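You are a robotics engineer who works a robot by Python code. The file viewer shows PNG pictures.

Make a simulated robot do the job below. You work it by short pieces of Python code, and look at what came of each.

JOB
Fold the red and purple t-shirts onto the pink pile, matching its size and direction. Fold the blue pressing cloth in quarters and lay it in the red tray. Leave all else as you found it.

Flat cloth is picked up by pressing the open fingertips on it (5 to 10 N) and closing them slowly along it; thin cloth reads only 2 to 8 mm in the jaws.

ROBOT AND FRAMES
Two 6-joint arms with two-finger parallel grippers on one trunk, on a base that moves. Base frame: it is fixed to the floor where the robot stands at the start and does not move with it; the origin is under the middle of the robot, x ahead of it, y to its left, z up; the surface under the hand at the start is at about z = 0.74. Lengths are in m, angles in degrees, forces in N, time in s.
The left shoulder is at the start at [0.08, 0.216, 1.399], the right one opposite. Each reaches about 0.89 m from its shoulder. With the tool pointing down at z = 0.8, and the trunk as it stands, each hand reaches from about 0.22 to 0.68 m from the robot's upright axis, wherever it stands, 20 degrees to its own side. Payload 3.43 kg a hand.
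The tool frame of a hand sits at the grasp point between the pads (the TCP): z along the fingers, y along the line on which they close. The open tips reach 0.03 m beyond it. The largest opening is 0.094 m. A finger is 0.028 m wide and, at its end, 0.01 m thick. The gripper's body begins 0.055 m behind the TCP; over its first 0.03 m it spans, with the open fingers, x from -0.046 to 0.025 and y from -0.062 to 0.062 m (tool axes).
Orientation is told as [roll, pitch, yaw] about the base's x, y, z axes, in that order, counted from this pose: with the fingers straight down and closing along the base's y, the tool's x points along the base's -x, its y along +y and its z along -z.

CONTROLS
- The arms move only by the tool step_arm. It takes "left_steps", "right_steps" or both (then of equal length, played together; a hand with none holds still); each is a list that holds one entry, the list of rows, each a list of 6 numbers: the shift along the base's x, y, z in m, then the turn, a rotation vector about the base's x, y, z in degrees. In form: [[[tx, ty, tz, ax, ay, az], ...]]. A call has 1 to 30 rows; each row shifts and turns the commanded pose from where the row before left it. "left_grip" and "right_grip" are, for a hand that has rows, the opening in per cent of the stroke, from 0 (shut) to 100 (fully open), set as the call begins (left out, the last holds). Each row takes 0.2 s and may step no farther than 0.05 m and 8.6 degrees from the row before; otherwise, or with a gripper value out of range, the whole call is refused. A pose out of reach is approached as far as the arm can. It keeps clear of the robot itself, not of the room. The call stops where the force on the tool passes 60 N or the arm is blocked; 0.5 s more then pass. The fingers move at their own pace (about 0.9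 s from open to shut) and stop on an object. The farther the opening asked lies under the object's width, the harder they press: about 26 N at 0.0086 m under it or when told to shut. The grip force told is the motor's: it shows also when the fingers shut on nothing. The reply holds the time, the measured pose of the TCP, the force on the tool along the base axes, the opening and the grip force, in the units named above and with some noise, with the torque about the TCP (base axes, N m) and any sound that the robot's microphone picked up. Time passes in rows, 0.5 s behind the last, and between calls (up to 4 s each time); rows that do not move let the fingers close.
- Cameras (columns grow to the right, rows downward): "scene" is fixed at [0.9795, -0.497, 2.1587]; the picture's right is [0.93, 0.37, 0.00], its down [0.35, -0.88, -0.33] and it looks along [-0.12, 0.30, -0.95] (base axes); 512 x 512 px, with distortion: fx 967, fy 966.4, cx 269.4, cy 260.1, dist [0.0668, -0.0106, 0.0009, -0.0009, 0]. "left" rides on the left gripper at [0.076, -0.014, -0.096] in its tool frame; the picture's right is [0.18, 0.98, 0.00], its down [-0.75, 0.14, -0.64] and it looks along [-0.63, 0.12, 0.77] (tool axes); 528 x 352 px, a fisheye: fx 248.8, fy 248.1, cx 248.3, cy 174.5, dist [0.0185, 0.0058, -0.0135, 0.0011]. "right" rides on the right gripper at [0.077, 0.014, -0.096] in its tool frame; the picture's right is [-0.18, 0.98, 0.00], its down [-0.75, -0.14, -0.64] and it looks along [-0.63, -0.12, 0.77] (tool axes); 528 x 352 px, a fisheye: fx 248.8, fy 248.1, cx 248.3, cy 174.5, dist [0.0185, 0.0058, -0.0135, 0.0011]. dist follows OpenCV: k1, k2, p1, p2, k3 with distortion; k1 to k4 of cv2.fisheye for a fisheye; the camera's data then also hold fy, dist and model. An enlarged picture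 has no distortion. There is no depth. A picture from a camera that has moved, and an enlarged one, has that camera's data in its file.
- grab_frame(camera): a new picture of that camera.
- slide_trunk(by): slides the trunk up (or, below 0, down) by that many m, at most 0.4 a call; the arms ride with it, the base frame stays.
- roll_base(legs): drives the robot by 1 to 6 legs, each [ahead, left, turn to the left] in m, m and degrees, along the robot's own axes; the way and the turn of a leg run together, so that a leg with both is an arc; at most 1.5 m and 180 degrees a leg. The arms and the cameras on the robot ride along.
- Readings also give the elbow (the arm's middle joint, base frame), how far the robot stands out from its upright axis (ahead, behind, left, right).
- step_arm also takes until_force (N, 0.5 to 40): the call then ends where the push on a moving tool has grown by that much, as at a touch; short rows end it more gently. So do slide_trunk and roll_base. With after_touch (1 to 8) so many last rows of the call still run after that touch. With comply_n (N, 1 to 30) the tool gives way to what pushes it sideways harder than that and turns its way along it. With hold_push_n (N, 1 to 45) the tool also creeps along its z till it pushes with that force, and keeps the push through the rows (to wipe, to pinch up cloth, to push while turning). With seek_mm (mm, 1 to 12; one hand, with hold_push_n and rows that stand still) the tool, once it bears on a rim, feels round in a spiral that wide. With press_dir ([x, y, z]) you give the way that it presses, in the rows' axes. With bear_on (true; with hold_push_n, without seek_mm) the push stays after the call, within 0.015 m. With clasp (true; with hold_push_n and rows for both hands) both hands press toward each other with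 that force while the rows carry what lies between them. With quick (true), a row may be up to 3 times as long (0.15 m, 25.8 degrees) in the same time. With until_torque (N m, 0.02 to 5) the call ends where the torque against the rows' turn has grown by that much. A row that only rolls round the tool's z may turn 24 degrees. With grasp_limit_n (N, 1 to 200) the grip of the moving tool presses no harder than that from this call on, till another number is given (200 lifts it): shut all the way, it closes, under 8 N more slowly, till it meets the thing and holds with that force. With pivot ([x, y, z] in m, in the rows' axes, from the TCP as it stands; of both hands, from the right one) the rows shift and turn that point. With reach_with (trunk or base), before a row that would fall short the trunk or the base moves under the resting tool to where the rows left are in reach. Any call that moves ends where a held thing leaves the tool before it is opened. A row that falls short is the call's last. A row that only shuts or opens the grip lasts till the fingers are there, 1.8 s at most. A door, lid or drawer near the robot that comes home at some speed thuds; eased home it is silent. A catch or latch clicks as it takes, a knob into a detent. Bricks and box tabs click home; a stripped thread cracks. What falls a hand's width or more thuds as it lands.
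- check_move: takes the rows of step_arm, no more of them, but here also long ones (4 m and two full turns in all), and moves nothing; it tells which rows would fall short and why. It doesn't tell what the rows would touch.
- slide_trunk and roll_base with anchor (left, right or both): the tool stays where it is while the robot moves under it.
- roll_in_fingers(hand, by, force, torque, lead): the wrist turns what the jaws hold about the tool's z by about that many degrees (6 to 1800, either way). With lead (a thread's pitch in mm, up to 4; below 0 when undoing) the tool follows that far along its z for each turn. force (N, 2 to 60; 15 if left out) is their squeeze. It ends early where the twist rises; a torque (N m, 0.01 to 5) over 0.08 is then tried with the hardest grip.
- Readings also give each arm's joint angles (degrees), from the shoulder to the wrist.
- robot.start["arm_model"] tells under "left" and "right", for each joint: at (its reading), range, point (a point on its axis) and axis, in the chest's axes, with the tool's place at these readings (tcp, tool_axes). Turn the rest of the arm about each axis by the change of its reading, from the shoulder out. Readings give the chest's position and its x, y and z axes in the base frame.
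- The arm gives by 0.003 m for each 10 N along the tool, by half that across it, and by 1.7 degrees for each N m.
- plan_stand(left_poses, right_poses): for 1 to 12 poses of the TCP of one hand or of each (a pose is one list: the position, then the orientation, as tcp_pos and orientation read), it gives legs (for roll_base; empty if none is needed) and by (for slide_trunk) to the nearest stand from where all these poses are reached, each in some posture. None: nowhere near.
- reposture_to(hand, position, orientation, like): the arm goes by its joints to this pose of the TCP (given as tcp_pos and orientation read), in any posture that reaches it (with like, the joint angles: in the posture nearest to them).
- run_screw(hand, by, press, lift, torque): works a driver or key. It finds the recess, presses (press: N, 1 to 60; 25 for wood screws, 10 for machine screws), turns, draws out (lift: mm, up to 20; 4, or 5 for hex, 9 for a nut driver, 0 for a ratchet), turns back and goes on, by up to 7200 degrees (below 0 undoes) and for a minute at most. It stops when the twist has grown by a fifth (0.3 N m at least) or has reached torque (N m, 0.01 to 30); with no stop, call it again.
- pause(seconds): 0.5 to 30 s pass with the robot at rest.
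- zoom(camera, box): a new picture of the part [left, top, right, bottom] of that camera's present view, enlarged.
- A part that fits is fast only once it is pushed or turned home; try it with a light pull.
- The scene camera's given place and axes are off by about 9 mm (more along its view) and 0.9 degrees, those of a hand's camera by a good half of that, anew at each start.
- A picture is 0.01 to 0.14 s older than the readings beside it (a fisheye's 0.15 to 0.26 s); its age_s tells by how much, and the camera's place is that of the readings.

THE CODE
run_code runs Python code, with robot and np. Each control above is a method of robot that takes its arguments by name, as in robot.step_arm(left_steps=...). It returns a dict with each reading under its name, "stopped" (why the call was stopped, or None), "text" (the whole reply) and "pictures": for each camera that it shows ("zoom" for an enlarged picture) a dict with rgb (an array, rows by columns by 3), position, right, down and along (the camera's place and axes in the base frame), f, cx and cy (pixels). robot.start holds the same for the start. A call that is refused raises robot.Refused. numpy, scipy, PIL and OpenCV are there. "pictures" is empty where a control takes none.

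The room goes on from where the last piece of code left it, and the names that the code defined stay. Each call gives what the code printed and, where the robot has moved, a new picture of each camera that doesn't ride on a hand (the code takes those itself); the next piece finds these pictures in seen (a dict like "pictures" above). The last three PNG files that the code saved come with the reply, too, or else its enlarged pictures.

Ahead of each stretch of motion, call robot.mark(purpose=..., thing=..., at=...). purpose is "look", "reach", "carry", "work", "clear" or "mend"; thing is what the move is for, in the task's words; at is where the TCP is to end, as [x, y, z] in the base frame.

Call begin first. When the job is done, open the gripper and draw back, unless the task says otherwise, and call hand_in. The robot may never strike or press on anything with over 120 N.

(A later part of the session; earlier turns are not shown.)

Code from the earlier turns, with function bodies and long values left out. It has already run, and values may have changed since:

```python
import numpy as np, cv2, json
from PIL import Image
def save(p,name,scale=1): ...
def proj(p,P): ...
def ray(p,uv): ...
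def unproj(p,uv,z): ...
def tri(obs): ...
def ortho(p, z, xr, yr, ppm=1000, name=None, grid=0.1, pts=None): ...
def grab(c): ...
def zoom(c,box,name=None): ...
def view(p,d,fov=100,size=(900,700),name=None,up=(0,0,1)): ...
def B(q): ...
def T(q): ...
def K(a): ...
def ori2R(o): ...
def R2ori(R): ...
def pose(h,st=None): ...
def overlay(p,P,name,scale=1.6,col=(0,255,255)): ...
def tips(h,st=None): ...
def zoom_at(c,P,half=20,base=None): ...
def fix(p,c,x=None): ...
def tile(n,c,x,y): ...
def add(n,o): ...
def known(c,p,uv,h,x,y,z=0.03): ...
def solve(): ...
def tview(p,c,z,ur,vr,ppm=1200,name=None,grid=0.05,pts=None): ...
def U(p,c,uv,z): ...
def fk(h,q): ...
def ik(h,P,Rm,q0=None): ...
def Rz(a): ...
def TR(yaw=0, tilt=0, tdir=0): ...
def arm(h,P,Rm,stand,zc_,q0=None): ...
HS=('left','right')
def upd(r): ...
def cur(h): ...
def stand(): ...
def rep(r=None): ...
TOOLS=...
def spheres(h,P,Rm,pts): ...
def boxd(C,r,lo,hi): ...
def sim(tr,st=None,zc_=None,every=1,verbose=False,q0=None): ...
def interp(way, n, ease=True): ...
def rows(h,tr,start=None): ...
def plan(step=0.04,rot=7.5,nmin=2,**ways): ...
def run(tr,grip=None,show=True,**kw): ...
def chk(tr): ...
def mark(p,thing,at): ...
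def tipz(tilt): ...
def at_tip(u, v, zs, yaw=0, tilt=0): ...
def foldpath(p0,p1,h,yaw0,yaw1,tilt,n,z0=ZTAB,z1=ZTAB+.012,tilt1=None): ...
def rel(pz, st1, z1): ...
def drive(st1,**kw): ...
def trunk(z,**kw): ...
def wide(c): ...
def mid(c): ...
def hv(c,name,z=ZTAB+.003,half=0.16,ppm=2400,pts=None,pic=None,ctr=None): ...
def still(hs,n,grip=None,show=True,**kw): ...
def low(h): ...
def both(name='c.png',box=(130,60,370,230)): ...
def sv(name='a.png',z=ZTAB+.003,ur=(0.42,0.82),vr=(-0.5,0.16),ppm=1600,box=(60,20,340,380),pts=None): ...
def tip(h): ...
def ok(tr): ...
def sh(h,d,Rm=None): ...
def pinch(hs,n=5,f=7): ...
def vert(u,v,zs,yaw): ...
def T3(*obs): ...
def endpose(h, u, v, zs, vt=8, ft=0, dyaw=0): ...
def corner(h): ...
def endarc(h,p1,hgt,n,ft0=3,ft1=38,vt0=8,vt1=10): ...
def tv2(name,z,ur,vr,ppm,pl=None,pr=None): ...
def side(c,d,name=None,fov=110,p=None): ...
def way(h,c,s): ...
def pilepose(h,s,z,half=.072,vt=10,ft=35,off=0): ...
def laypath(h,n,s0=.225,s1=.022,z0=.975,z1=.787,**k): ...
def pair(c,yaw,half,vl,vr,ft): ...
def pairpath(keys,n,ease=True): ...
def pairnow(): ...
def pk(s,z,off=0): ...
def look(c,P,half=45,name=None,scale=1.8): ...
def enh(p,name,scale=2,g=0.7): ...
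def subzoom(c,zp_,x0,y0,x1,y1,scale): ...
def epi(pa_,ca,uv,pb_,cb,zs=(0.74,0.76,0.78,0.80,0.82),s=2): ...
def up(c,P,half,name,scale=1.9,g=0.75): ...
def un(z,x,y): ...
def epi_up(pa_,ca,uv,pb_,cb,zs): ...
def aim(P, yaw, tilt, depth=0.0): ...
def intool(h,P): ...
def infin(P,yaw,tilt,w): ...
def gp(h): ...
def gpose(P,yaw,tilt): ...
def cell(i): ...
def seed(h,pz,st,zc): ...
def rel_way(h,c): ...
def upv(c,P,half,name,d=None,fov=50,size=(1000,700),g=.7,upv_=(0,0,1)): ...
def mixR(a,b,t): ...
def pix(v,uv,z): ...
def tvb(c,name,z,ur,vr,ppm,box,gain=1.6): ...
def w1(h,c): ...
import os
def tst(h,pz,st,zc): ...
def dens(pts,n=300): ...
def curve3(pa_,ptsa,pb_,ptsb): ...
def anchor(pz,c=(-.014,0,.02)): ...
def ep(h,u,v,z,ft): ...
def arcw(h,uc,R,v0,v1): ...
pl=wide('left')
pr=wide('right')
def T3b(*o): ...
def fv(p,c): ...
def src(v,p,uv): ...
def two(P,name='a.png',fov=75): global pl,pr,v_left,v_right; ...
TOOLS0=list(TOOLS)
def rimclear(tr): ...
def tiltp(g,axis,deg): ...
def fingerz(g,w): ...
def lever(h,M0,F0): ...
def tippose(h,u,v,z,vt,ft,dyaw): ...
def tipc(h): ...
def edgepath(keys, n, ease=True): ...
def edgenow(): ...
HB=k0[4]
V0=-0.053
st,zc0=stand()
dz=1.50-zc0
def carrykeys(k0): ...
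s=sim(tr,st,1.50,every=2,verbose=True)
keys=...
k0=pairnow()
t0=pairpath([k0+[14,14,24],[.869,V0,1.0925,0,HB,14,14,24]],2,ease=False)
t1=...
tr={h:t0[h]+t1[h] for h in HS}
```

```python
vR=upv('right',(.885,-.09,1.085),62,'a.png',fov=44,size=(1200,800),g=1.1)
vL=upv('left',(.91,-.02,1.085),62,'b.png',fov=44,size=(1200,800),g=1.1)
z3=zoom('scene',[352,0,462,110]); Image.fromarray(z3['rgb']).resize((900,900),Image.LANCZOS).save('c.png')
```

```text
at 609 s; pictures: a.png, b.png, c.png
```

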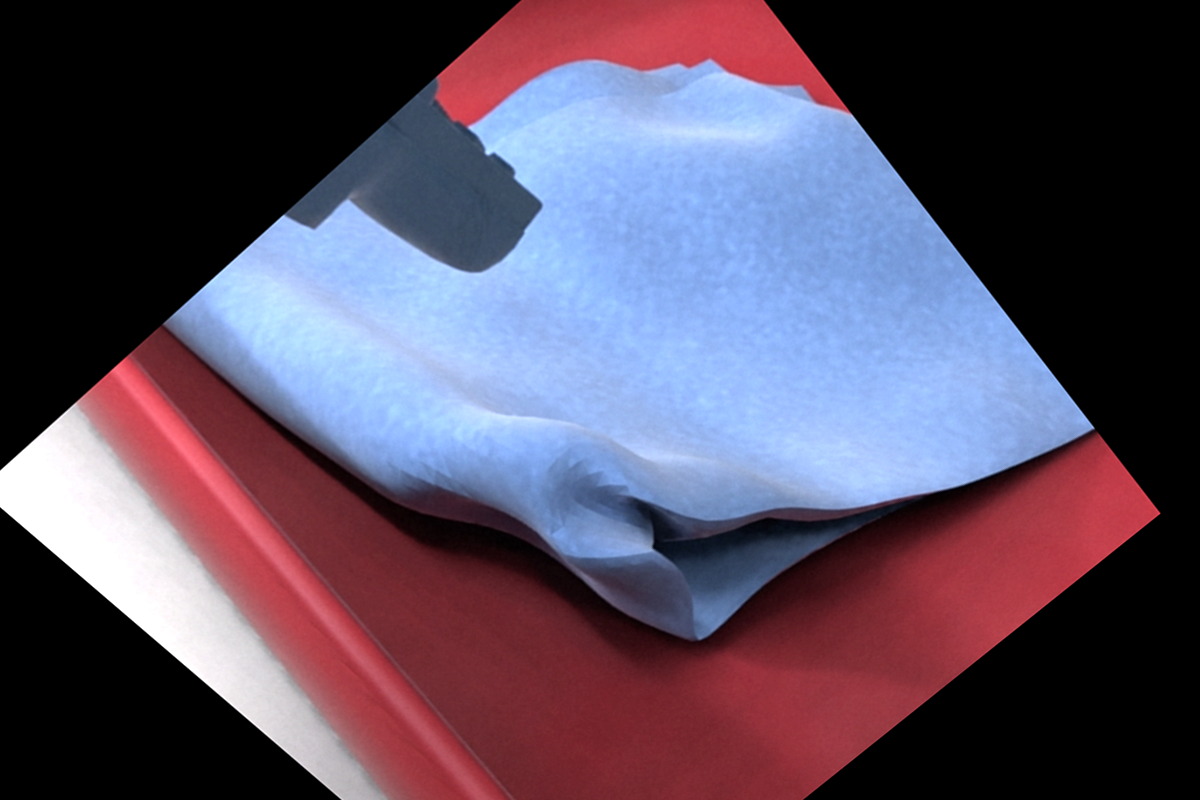

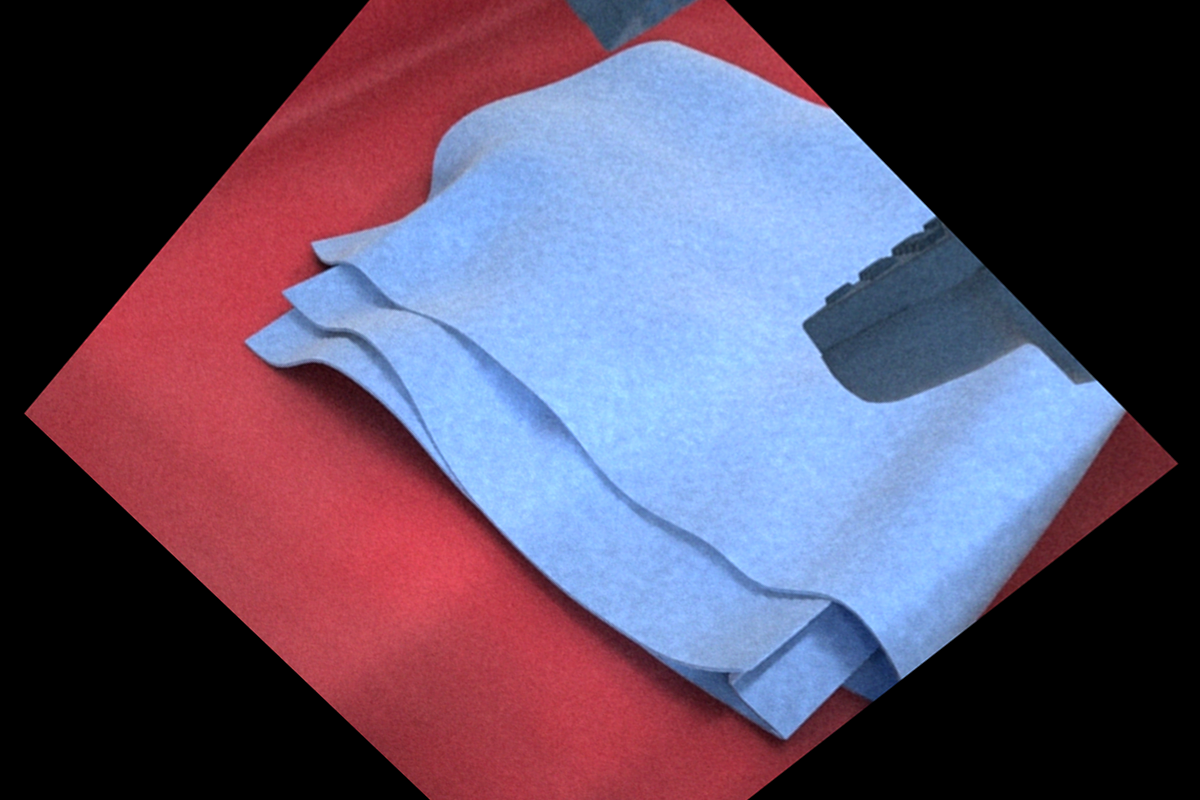

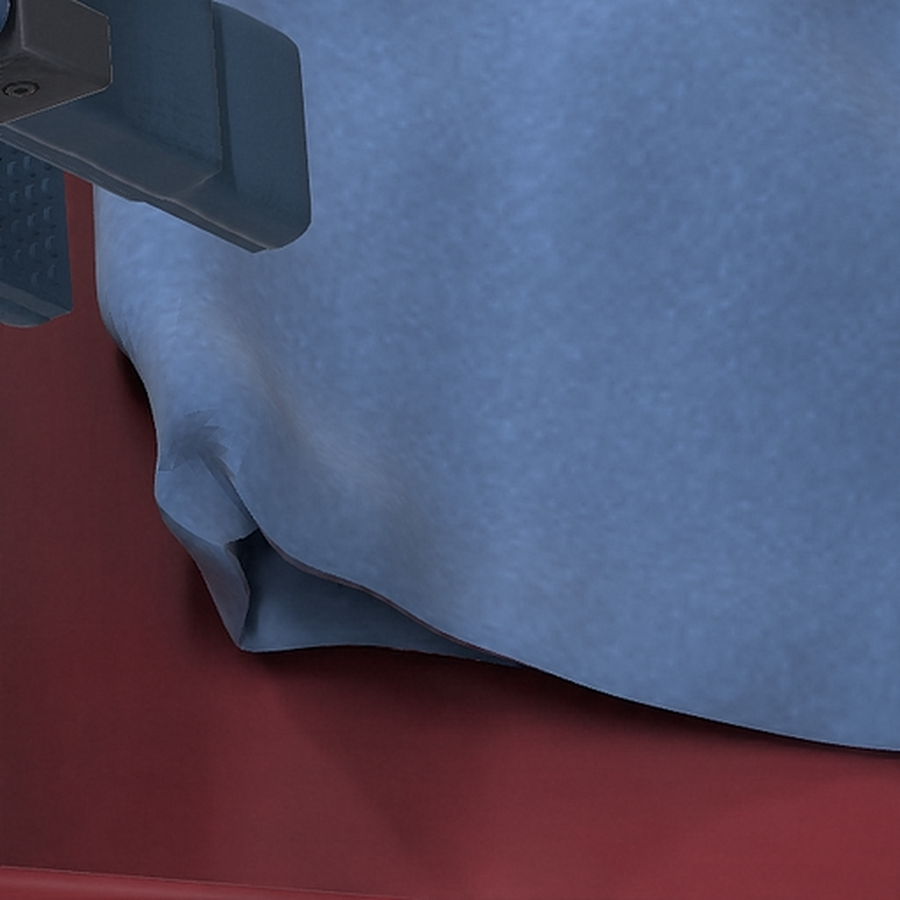

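```python
s=z3['rgb'].shape[0]/900; zf=fix(z3,'scene')
def Tv(*o):
    X,e=tri(list(o)); return T(X).round(3),np.round(e,4)
for nm,a,b in (('tip',(654,547),(230,543)),('tip2',(566,556),(157,497)),('bottom',(698,640),(243,651)),('dent',(580,450),(205,412)),('upper',(640,500),(232,480))):
    print(nm,Tv((vR,a),(zf,(b[0]*s,b[1]*s))))
for nm,uv,z_ in (('c3',(245,343),1.077),('c2',(282,293),1.08),('c1',(311,242),1.085),('crease L',(785,738),1.076)):
    print(nm,T(unproj(vL,uv,z_)).round(3))
```

```text
tip (array([ 0.862, -0.131,  1.099]), array([0.0012, 0.0012]))
tip2 (array([ 0.851, -0.124,  1.099]), array([0.0012, 0.0012]))
bottom (array([ 0.866, -0.138,  1.081]), array([0.0008, 0.0008]))
dent (array([ 0.857, -0.119,  1.114]), array([0.002, 0.002]))
upper (array([ 0.862, -0.127,  1.107]), array([0.0025, 0.0025]))
c3 [0.979 0.008 1.077]
c2 [ 0.983 -0.005  1.08 ]
c1 [ 0.987 -0.016  1.085]
crease L [0.844 0.01  1.076]
at 609 s; pictures: none, as the robot has not moved
```

```python
def tp(u,v,z,ft,vt=3): return tippose('right',u,v,z,vt,ft,0)
tr=plan(step=.026,left=[endpose('left',.77,.06,1.215,13,44,0),endpose('left',.70,.085,1.21,10,46,0)],
        right=[tp(.875,-.108,1.16,26,8),tp(.884,-.100,1.125,17),tp(.874,-.107,1.106,14)])
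TOOLS[:]=[((c[0],np.sign(c[1])*.006,c[2]),r) if i<6 else (c,r) for i,(c,r) in enumerate(TOOLS0)]
t2={'right':[tp(.868,-.111,1.097,13),tp(.862,-.115,1.089,12),tp(.858,-.118,1.083,11),tp(.857,-.119,1.080,11)]}
print(rimclear(tr),rimclear(t2),sim(t2))
if ok(tr):
    mark('work','blue pressing cloth',t2['right'][-1][0]); run(tr,grip={'left':100,'right':4},show=False)
    r=run(t2,until_force=6); print(r['stopped'],tipc('right'))
    save(zoom('right',[110,40,390,240]),'a.png',1.5)
    run({'right':[tp(.857,-.119,1.088,11),tp(.858,-.119,1.105,14),tp(.856,-.121,1.13,21,5),tp(.85,-.126,1.155,28,7),tp(.842,-.132,1.175,34,9)]})
    vR=upv('right',(.885,-.09,1.085),66,'b.png',fov=48,size=(1200,800),g=1.1)
    z3=zoom('scene',[352,0,512,130]); Image.fromarray(z3['rgb']).resize((1000,812),Image.LANCZOS).save('c.png')
```

```text
0.0289 0.0093 {'err': 0.0, 'shelf': 0.01, 'table': 0.389, 'arms': 0.065, 'lim': 18.423}
8 rows 0.024 4.8 {'err': 0.0, 'shelf': 0.035, 'table': 0.367, 'arms': 0.084, 'lim': 5.624} every row is in reach
left [0.6777 0.0766 1.232 ] dir [ 0.71 -0.18 -0.68] y [0.7  0.   0.72] w 0.0937 gf 0.0 F [ 2.5 -0.1 -0.8]
right [ 0.8516 -0.1201  1.11  ] dir [ 0.19  0.05 -0.98] y [-0.98  0.   -0.19] w 0.0038 gf 0.1 F [ 1.5 -0.6  3.6]
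stand [ 0.165 -0.165 -8.1  ] 1.5 t 612.8
None [ 0.85727827 -0.11852136  1.08057896]
left [0.6778 0.0765 1.232 ] dir [ 0.71 -0.18 -0.68] y [0.7  0.   0.72] w 0.0937 gf 0.0 F [ 2.4 -0.4 -1.3]
right [ 0.8252 -0.1369  1.1984] dir [ 0.55  0.15 -0.82] y [-0.83  0.   -0.56] w 0.004 gf 0.1 F [ 0.3 -1.6  0.5]
stand [ 0.165 -0.165 -8.1  ] 1.5 t 614.5
at 614 s; pictures: scene, a.png, b.png, c.png
```

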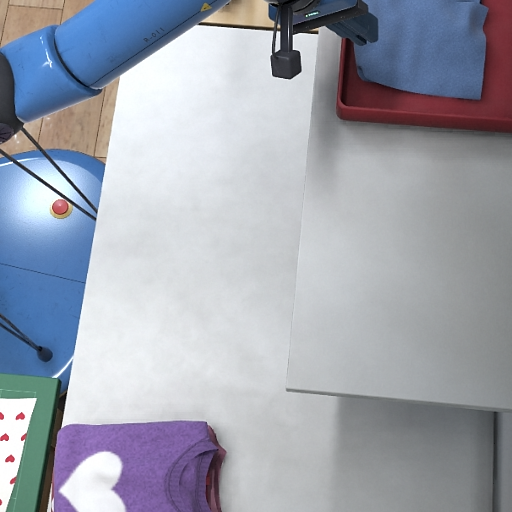

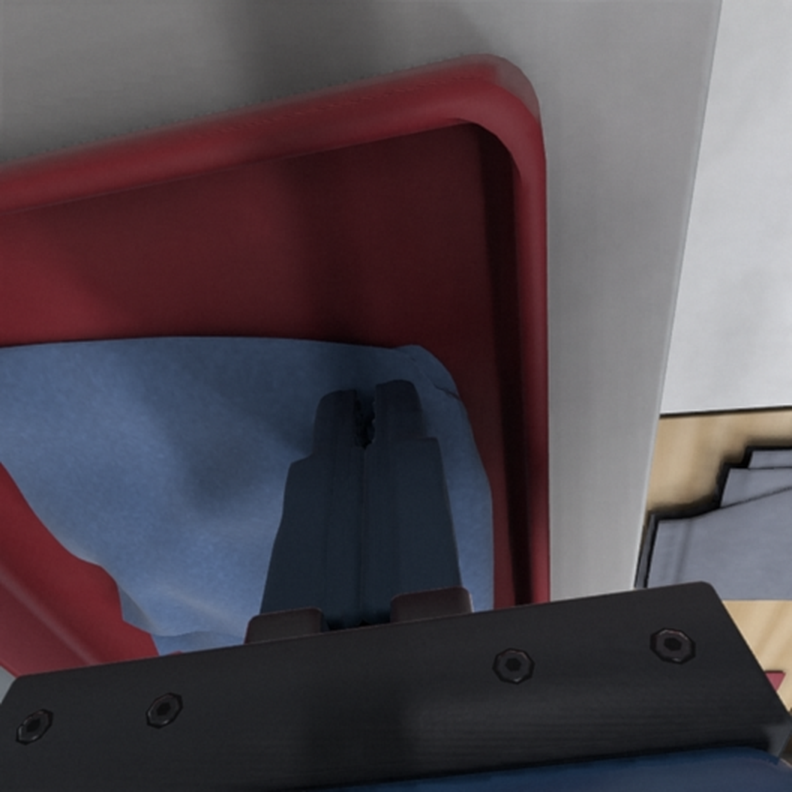

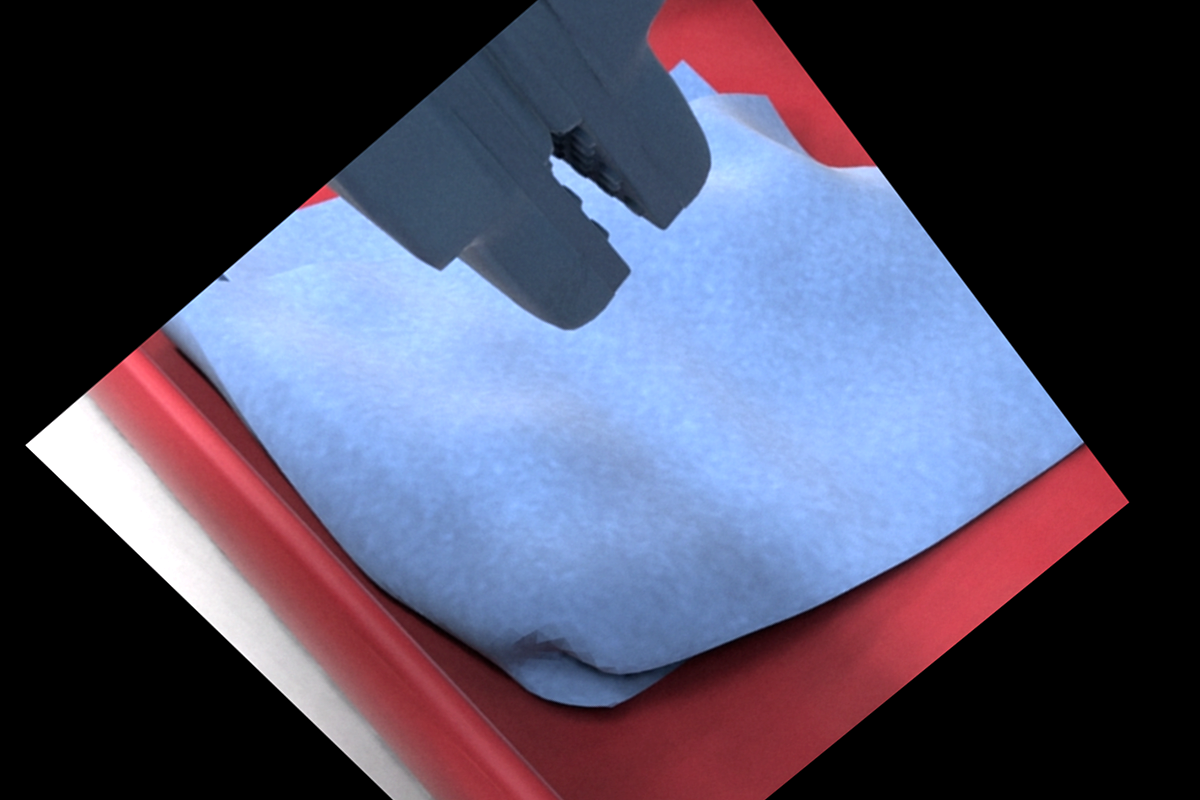

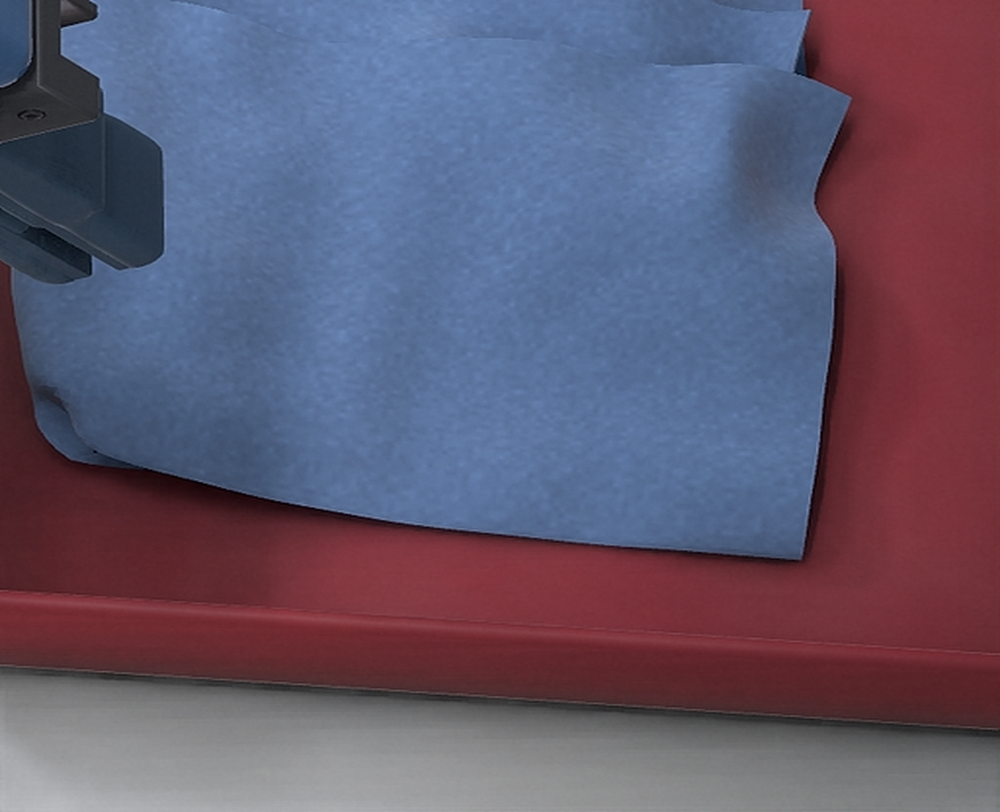

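```python
tr=plan(step=.03,right=[endpose('right',.78,-.175,1.205,10,41,0),endpose('right',.69,-.22,1.21,10,46,0)])
if ok(tr):
    mark('clear','blue pressing cloth',tr['right'][-1][0]); run(tr,grip=100)
    zt=zoom('scene',[322,0,512,150]); tview(zt,'scene',1.081,(0.79,1.07),(-0.21,0.09),2400,'a.png',0.05)
    a=upv('left',(.92,-.06,1.085),70,'_1.png',fov=46,size=(750,560),g=.9); b=upv('right',(.92,-.06,1.085),70,'_2.png',fov=46,size=(750,560),g=.9)
    im=np.hstack([np.array(Image.open(n_)) for n_ in('_1.png','_2.png')]); os.remove('_1.png'); os.remove('_2.png'); Image.fromarray(im).save('b.png')
    zp=zoom('scene',[20,362,270,512]); p0=robot.start['pictures']['scene']['rgb']
    im=np.hstack([np.array(Image.fromarray(p0).resize((700,700),Image.LANCZOS)),np.array(Image.fromarray(grab('scene')['rgb']).resize((700,700),Image.LANCZOS))]); Image.fromarray(im).save('c.png')
```

```text
8 rows 0.027 2.3 {'err': 0.0, 'shelf': 0.107, 'table': 0.371, 'arms': 0.163, 'lim': 5.809} every row is in reach
left [0.6779 0.0769 1.2322] dir [ 0.71 -0.18 -0.68] y [0.7  0.   0.72] w 0.0937 gf 0.1 F [ 1.2 -0.  -1.9]
right [ 0.6668 -0.2115  1.2327] dir [ 0.71  0.18 -0.68] y [-0.69 -0.   -0.72] w 0.0941 gf 0.1 F [0.2 0.8 1.4]
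stand [ 0.165 -0.165 -8.1  ] 1.5 t 616.6
at 617 s; pictures: scene, a.png, b.png, c.png
```

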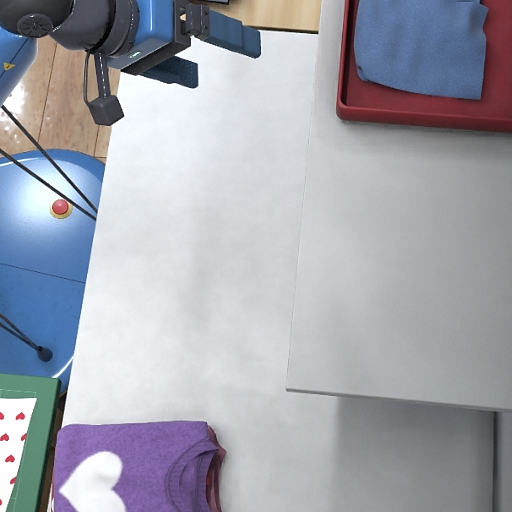

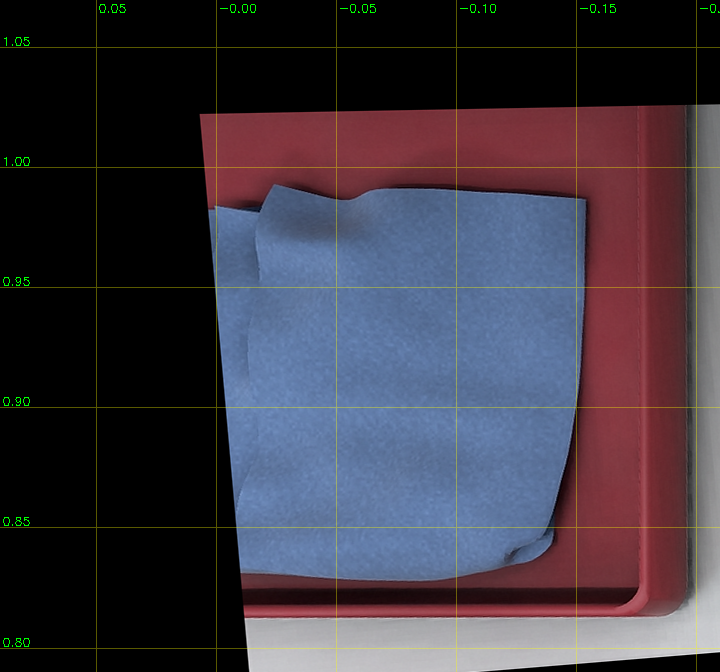

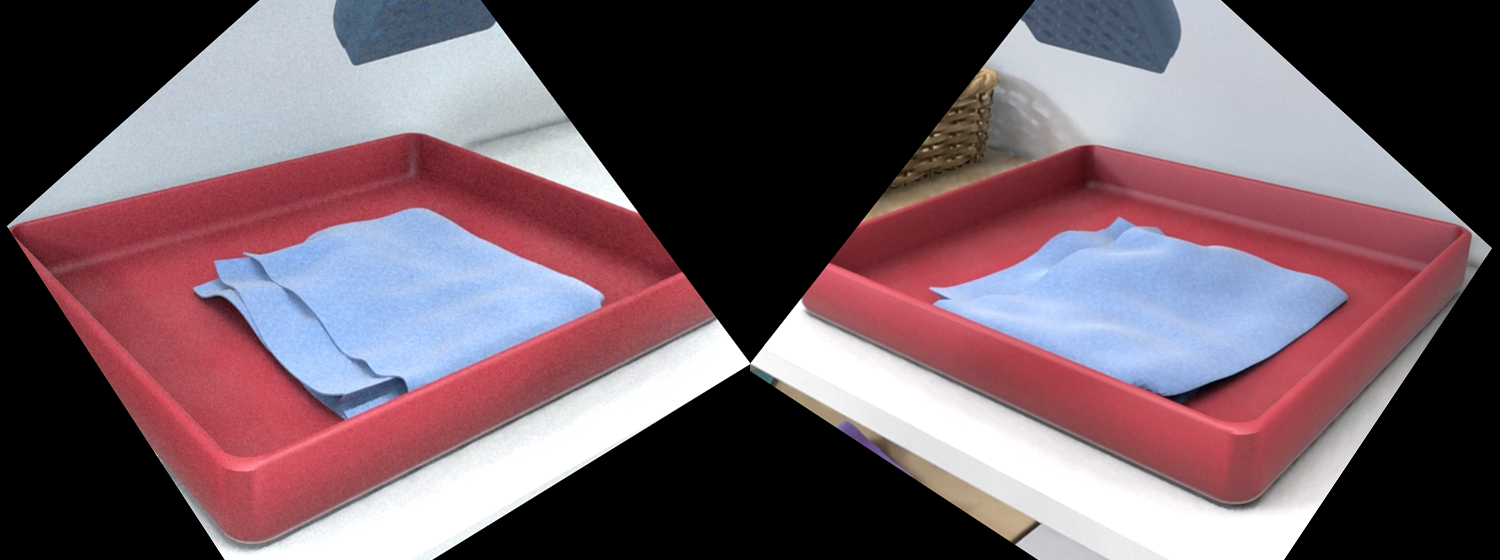

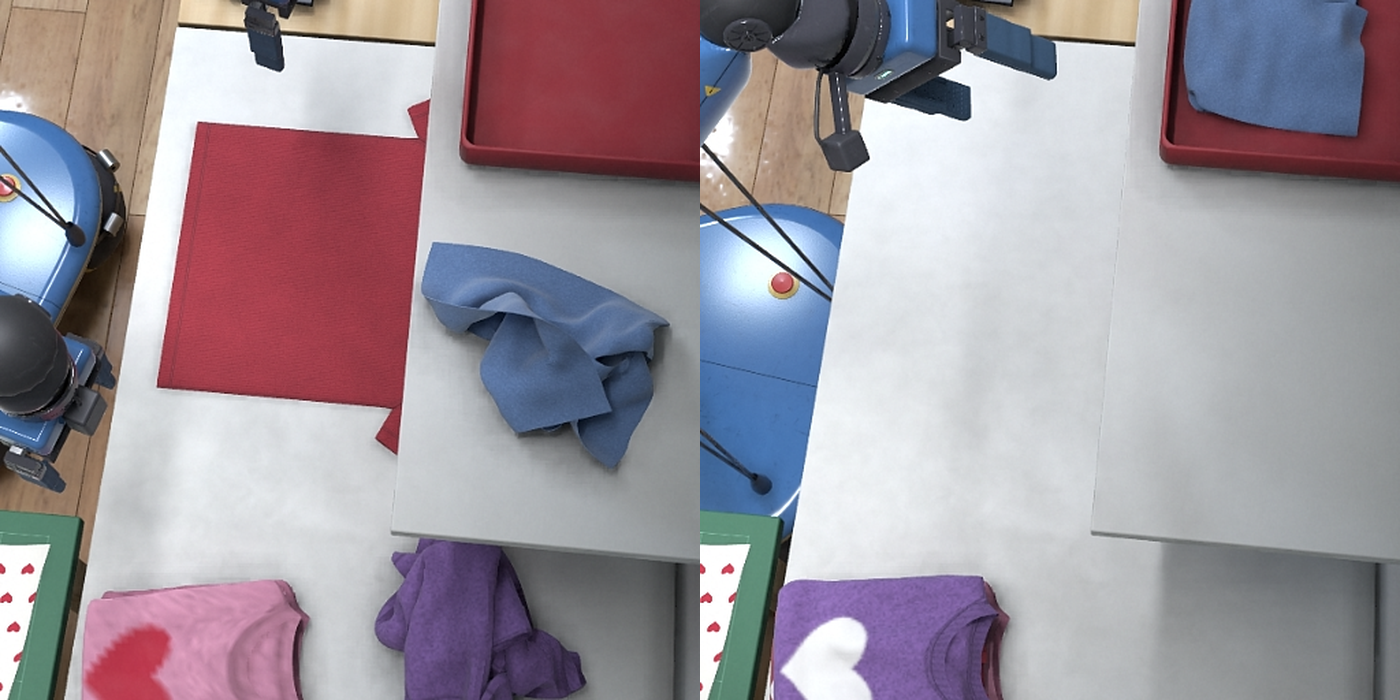

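Request:
hand_in()

```text
Handed in.
```

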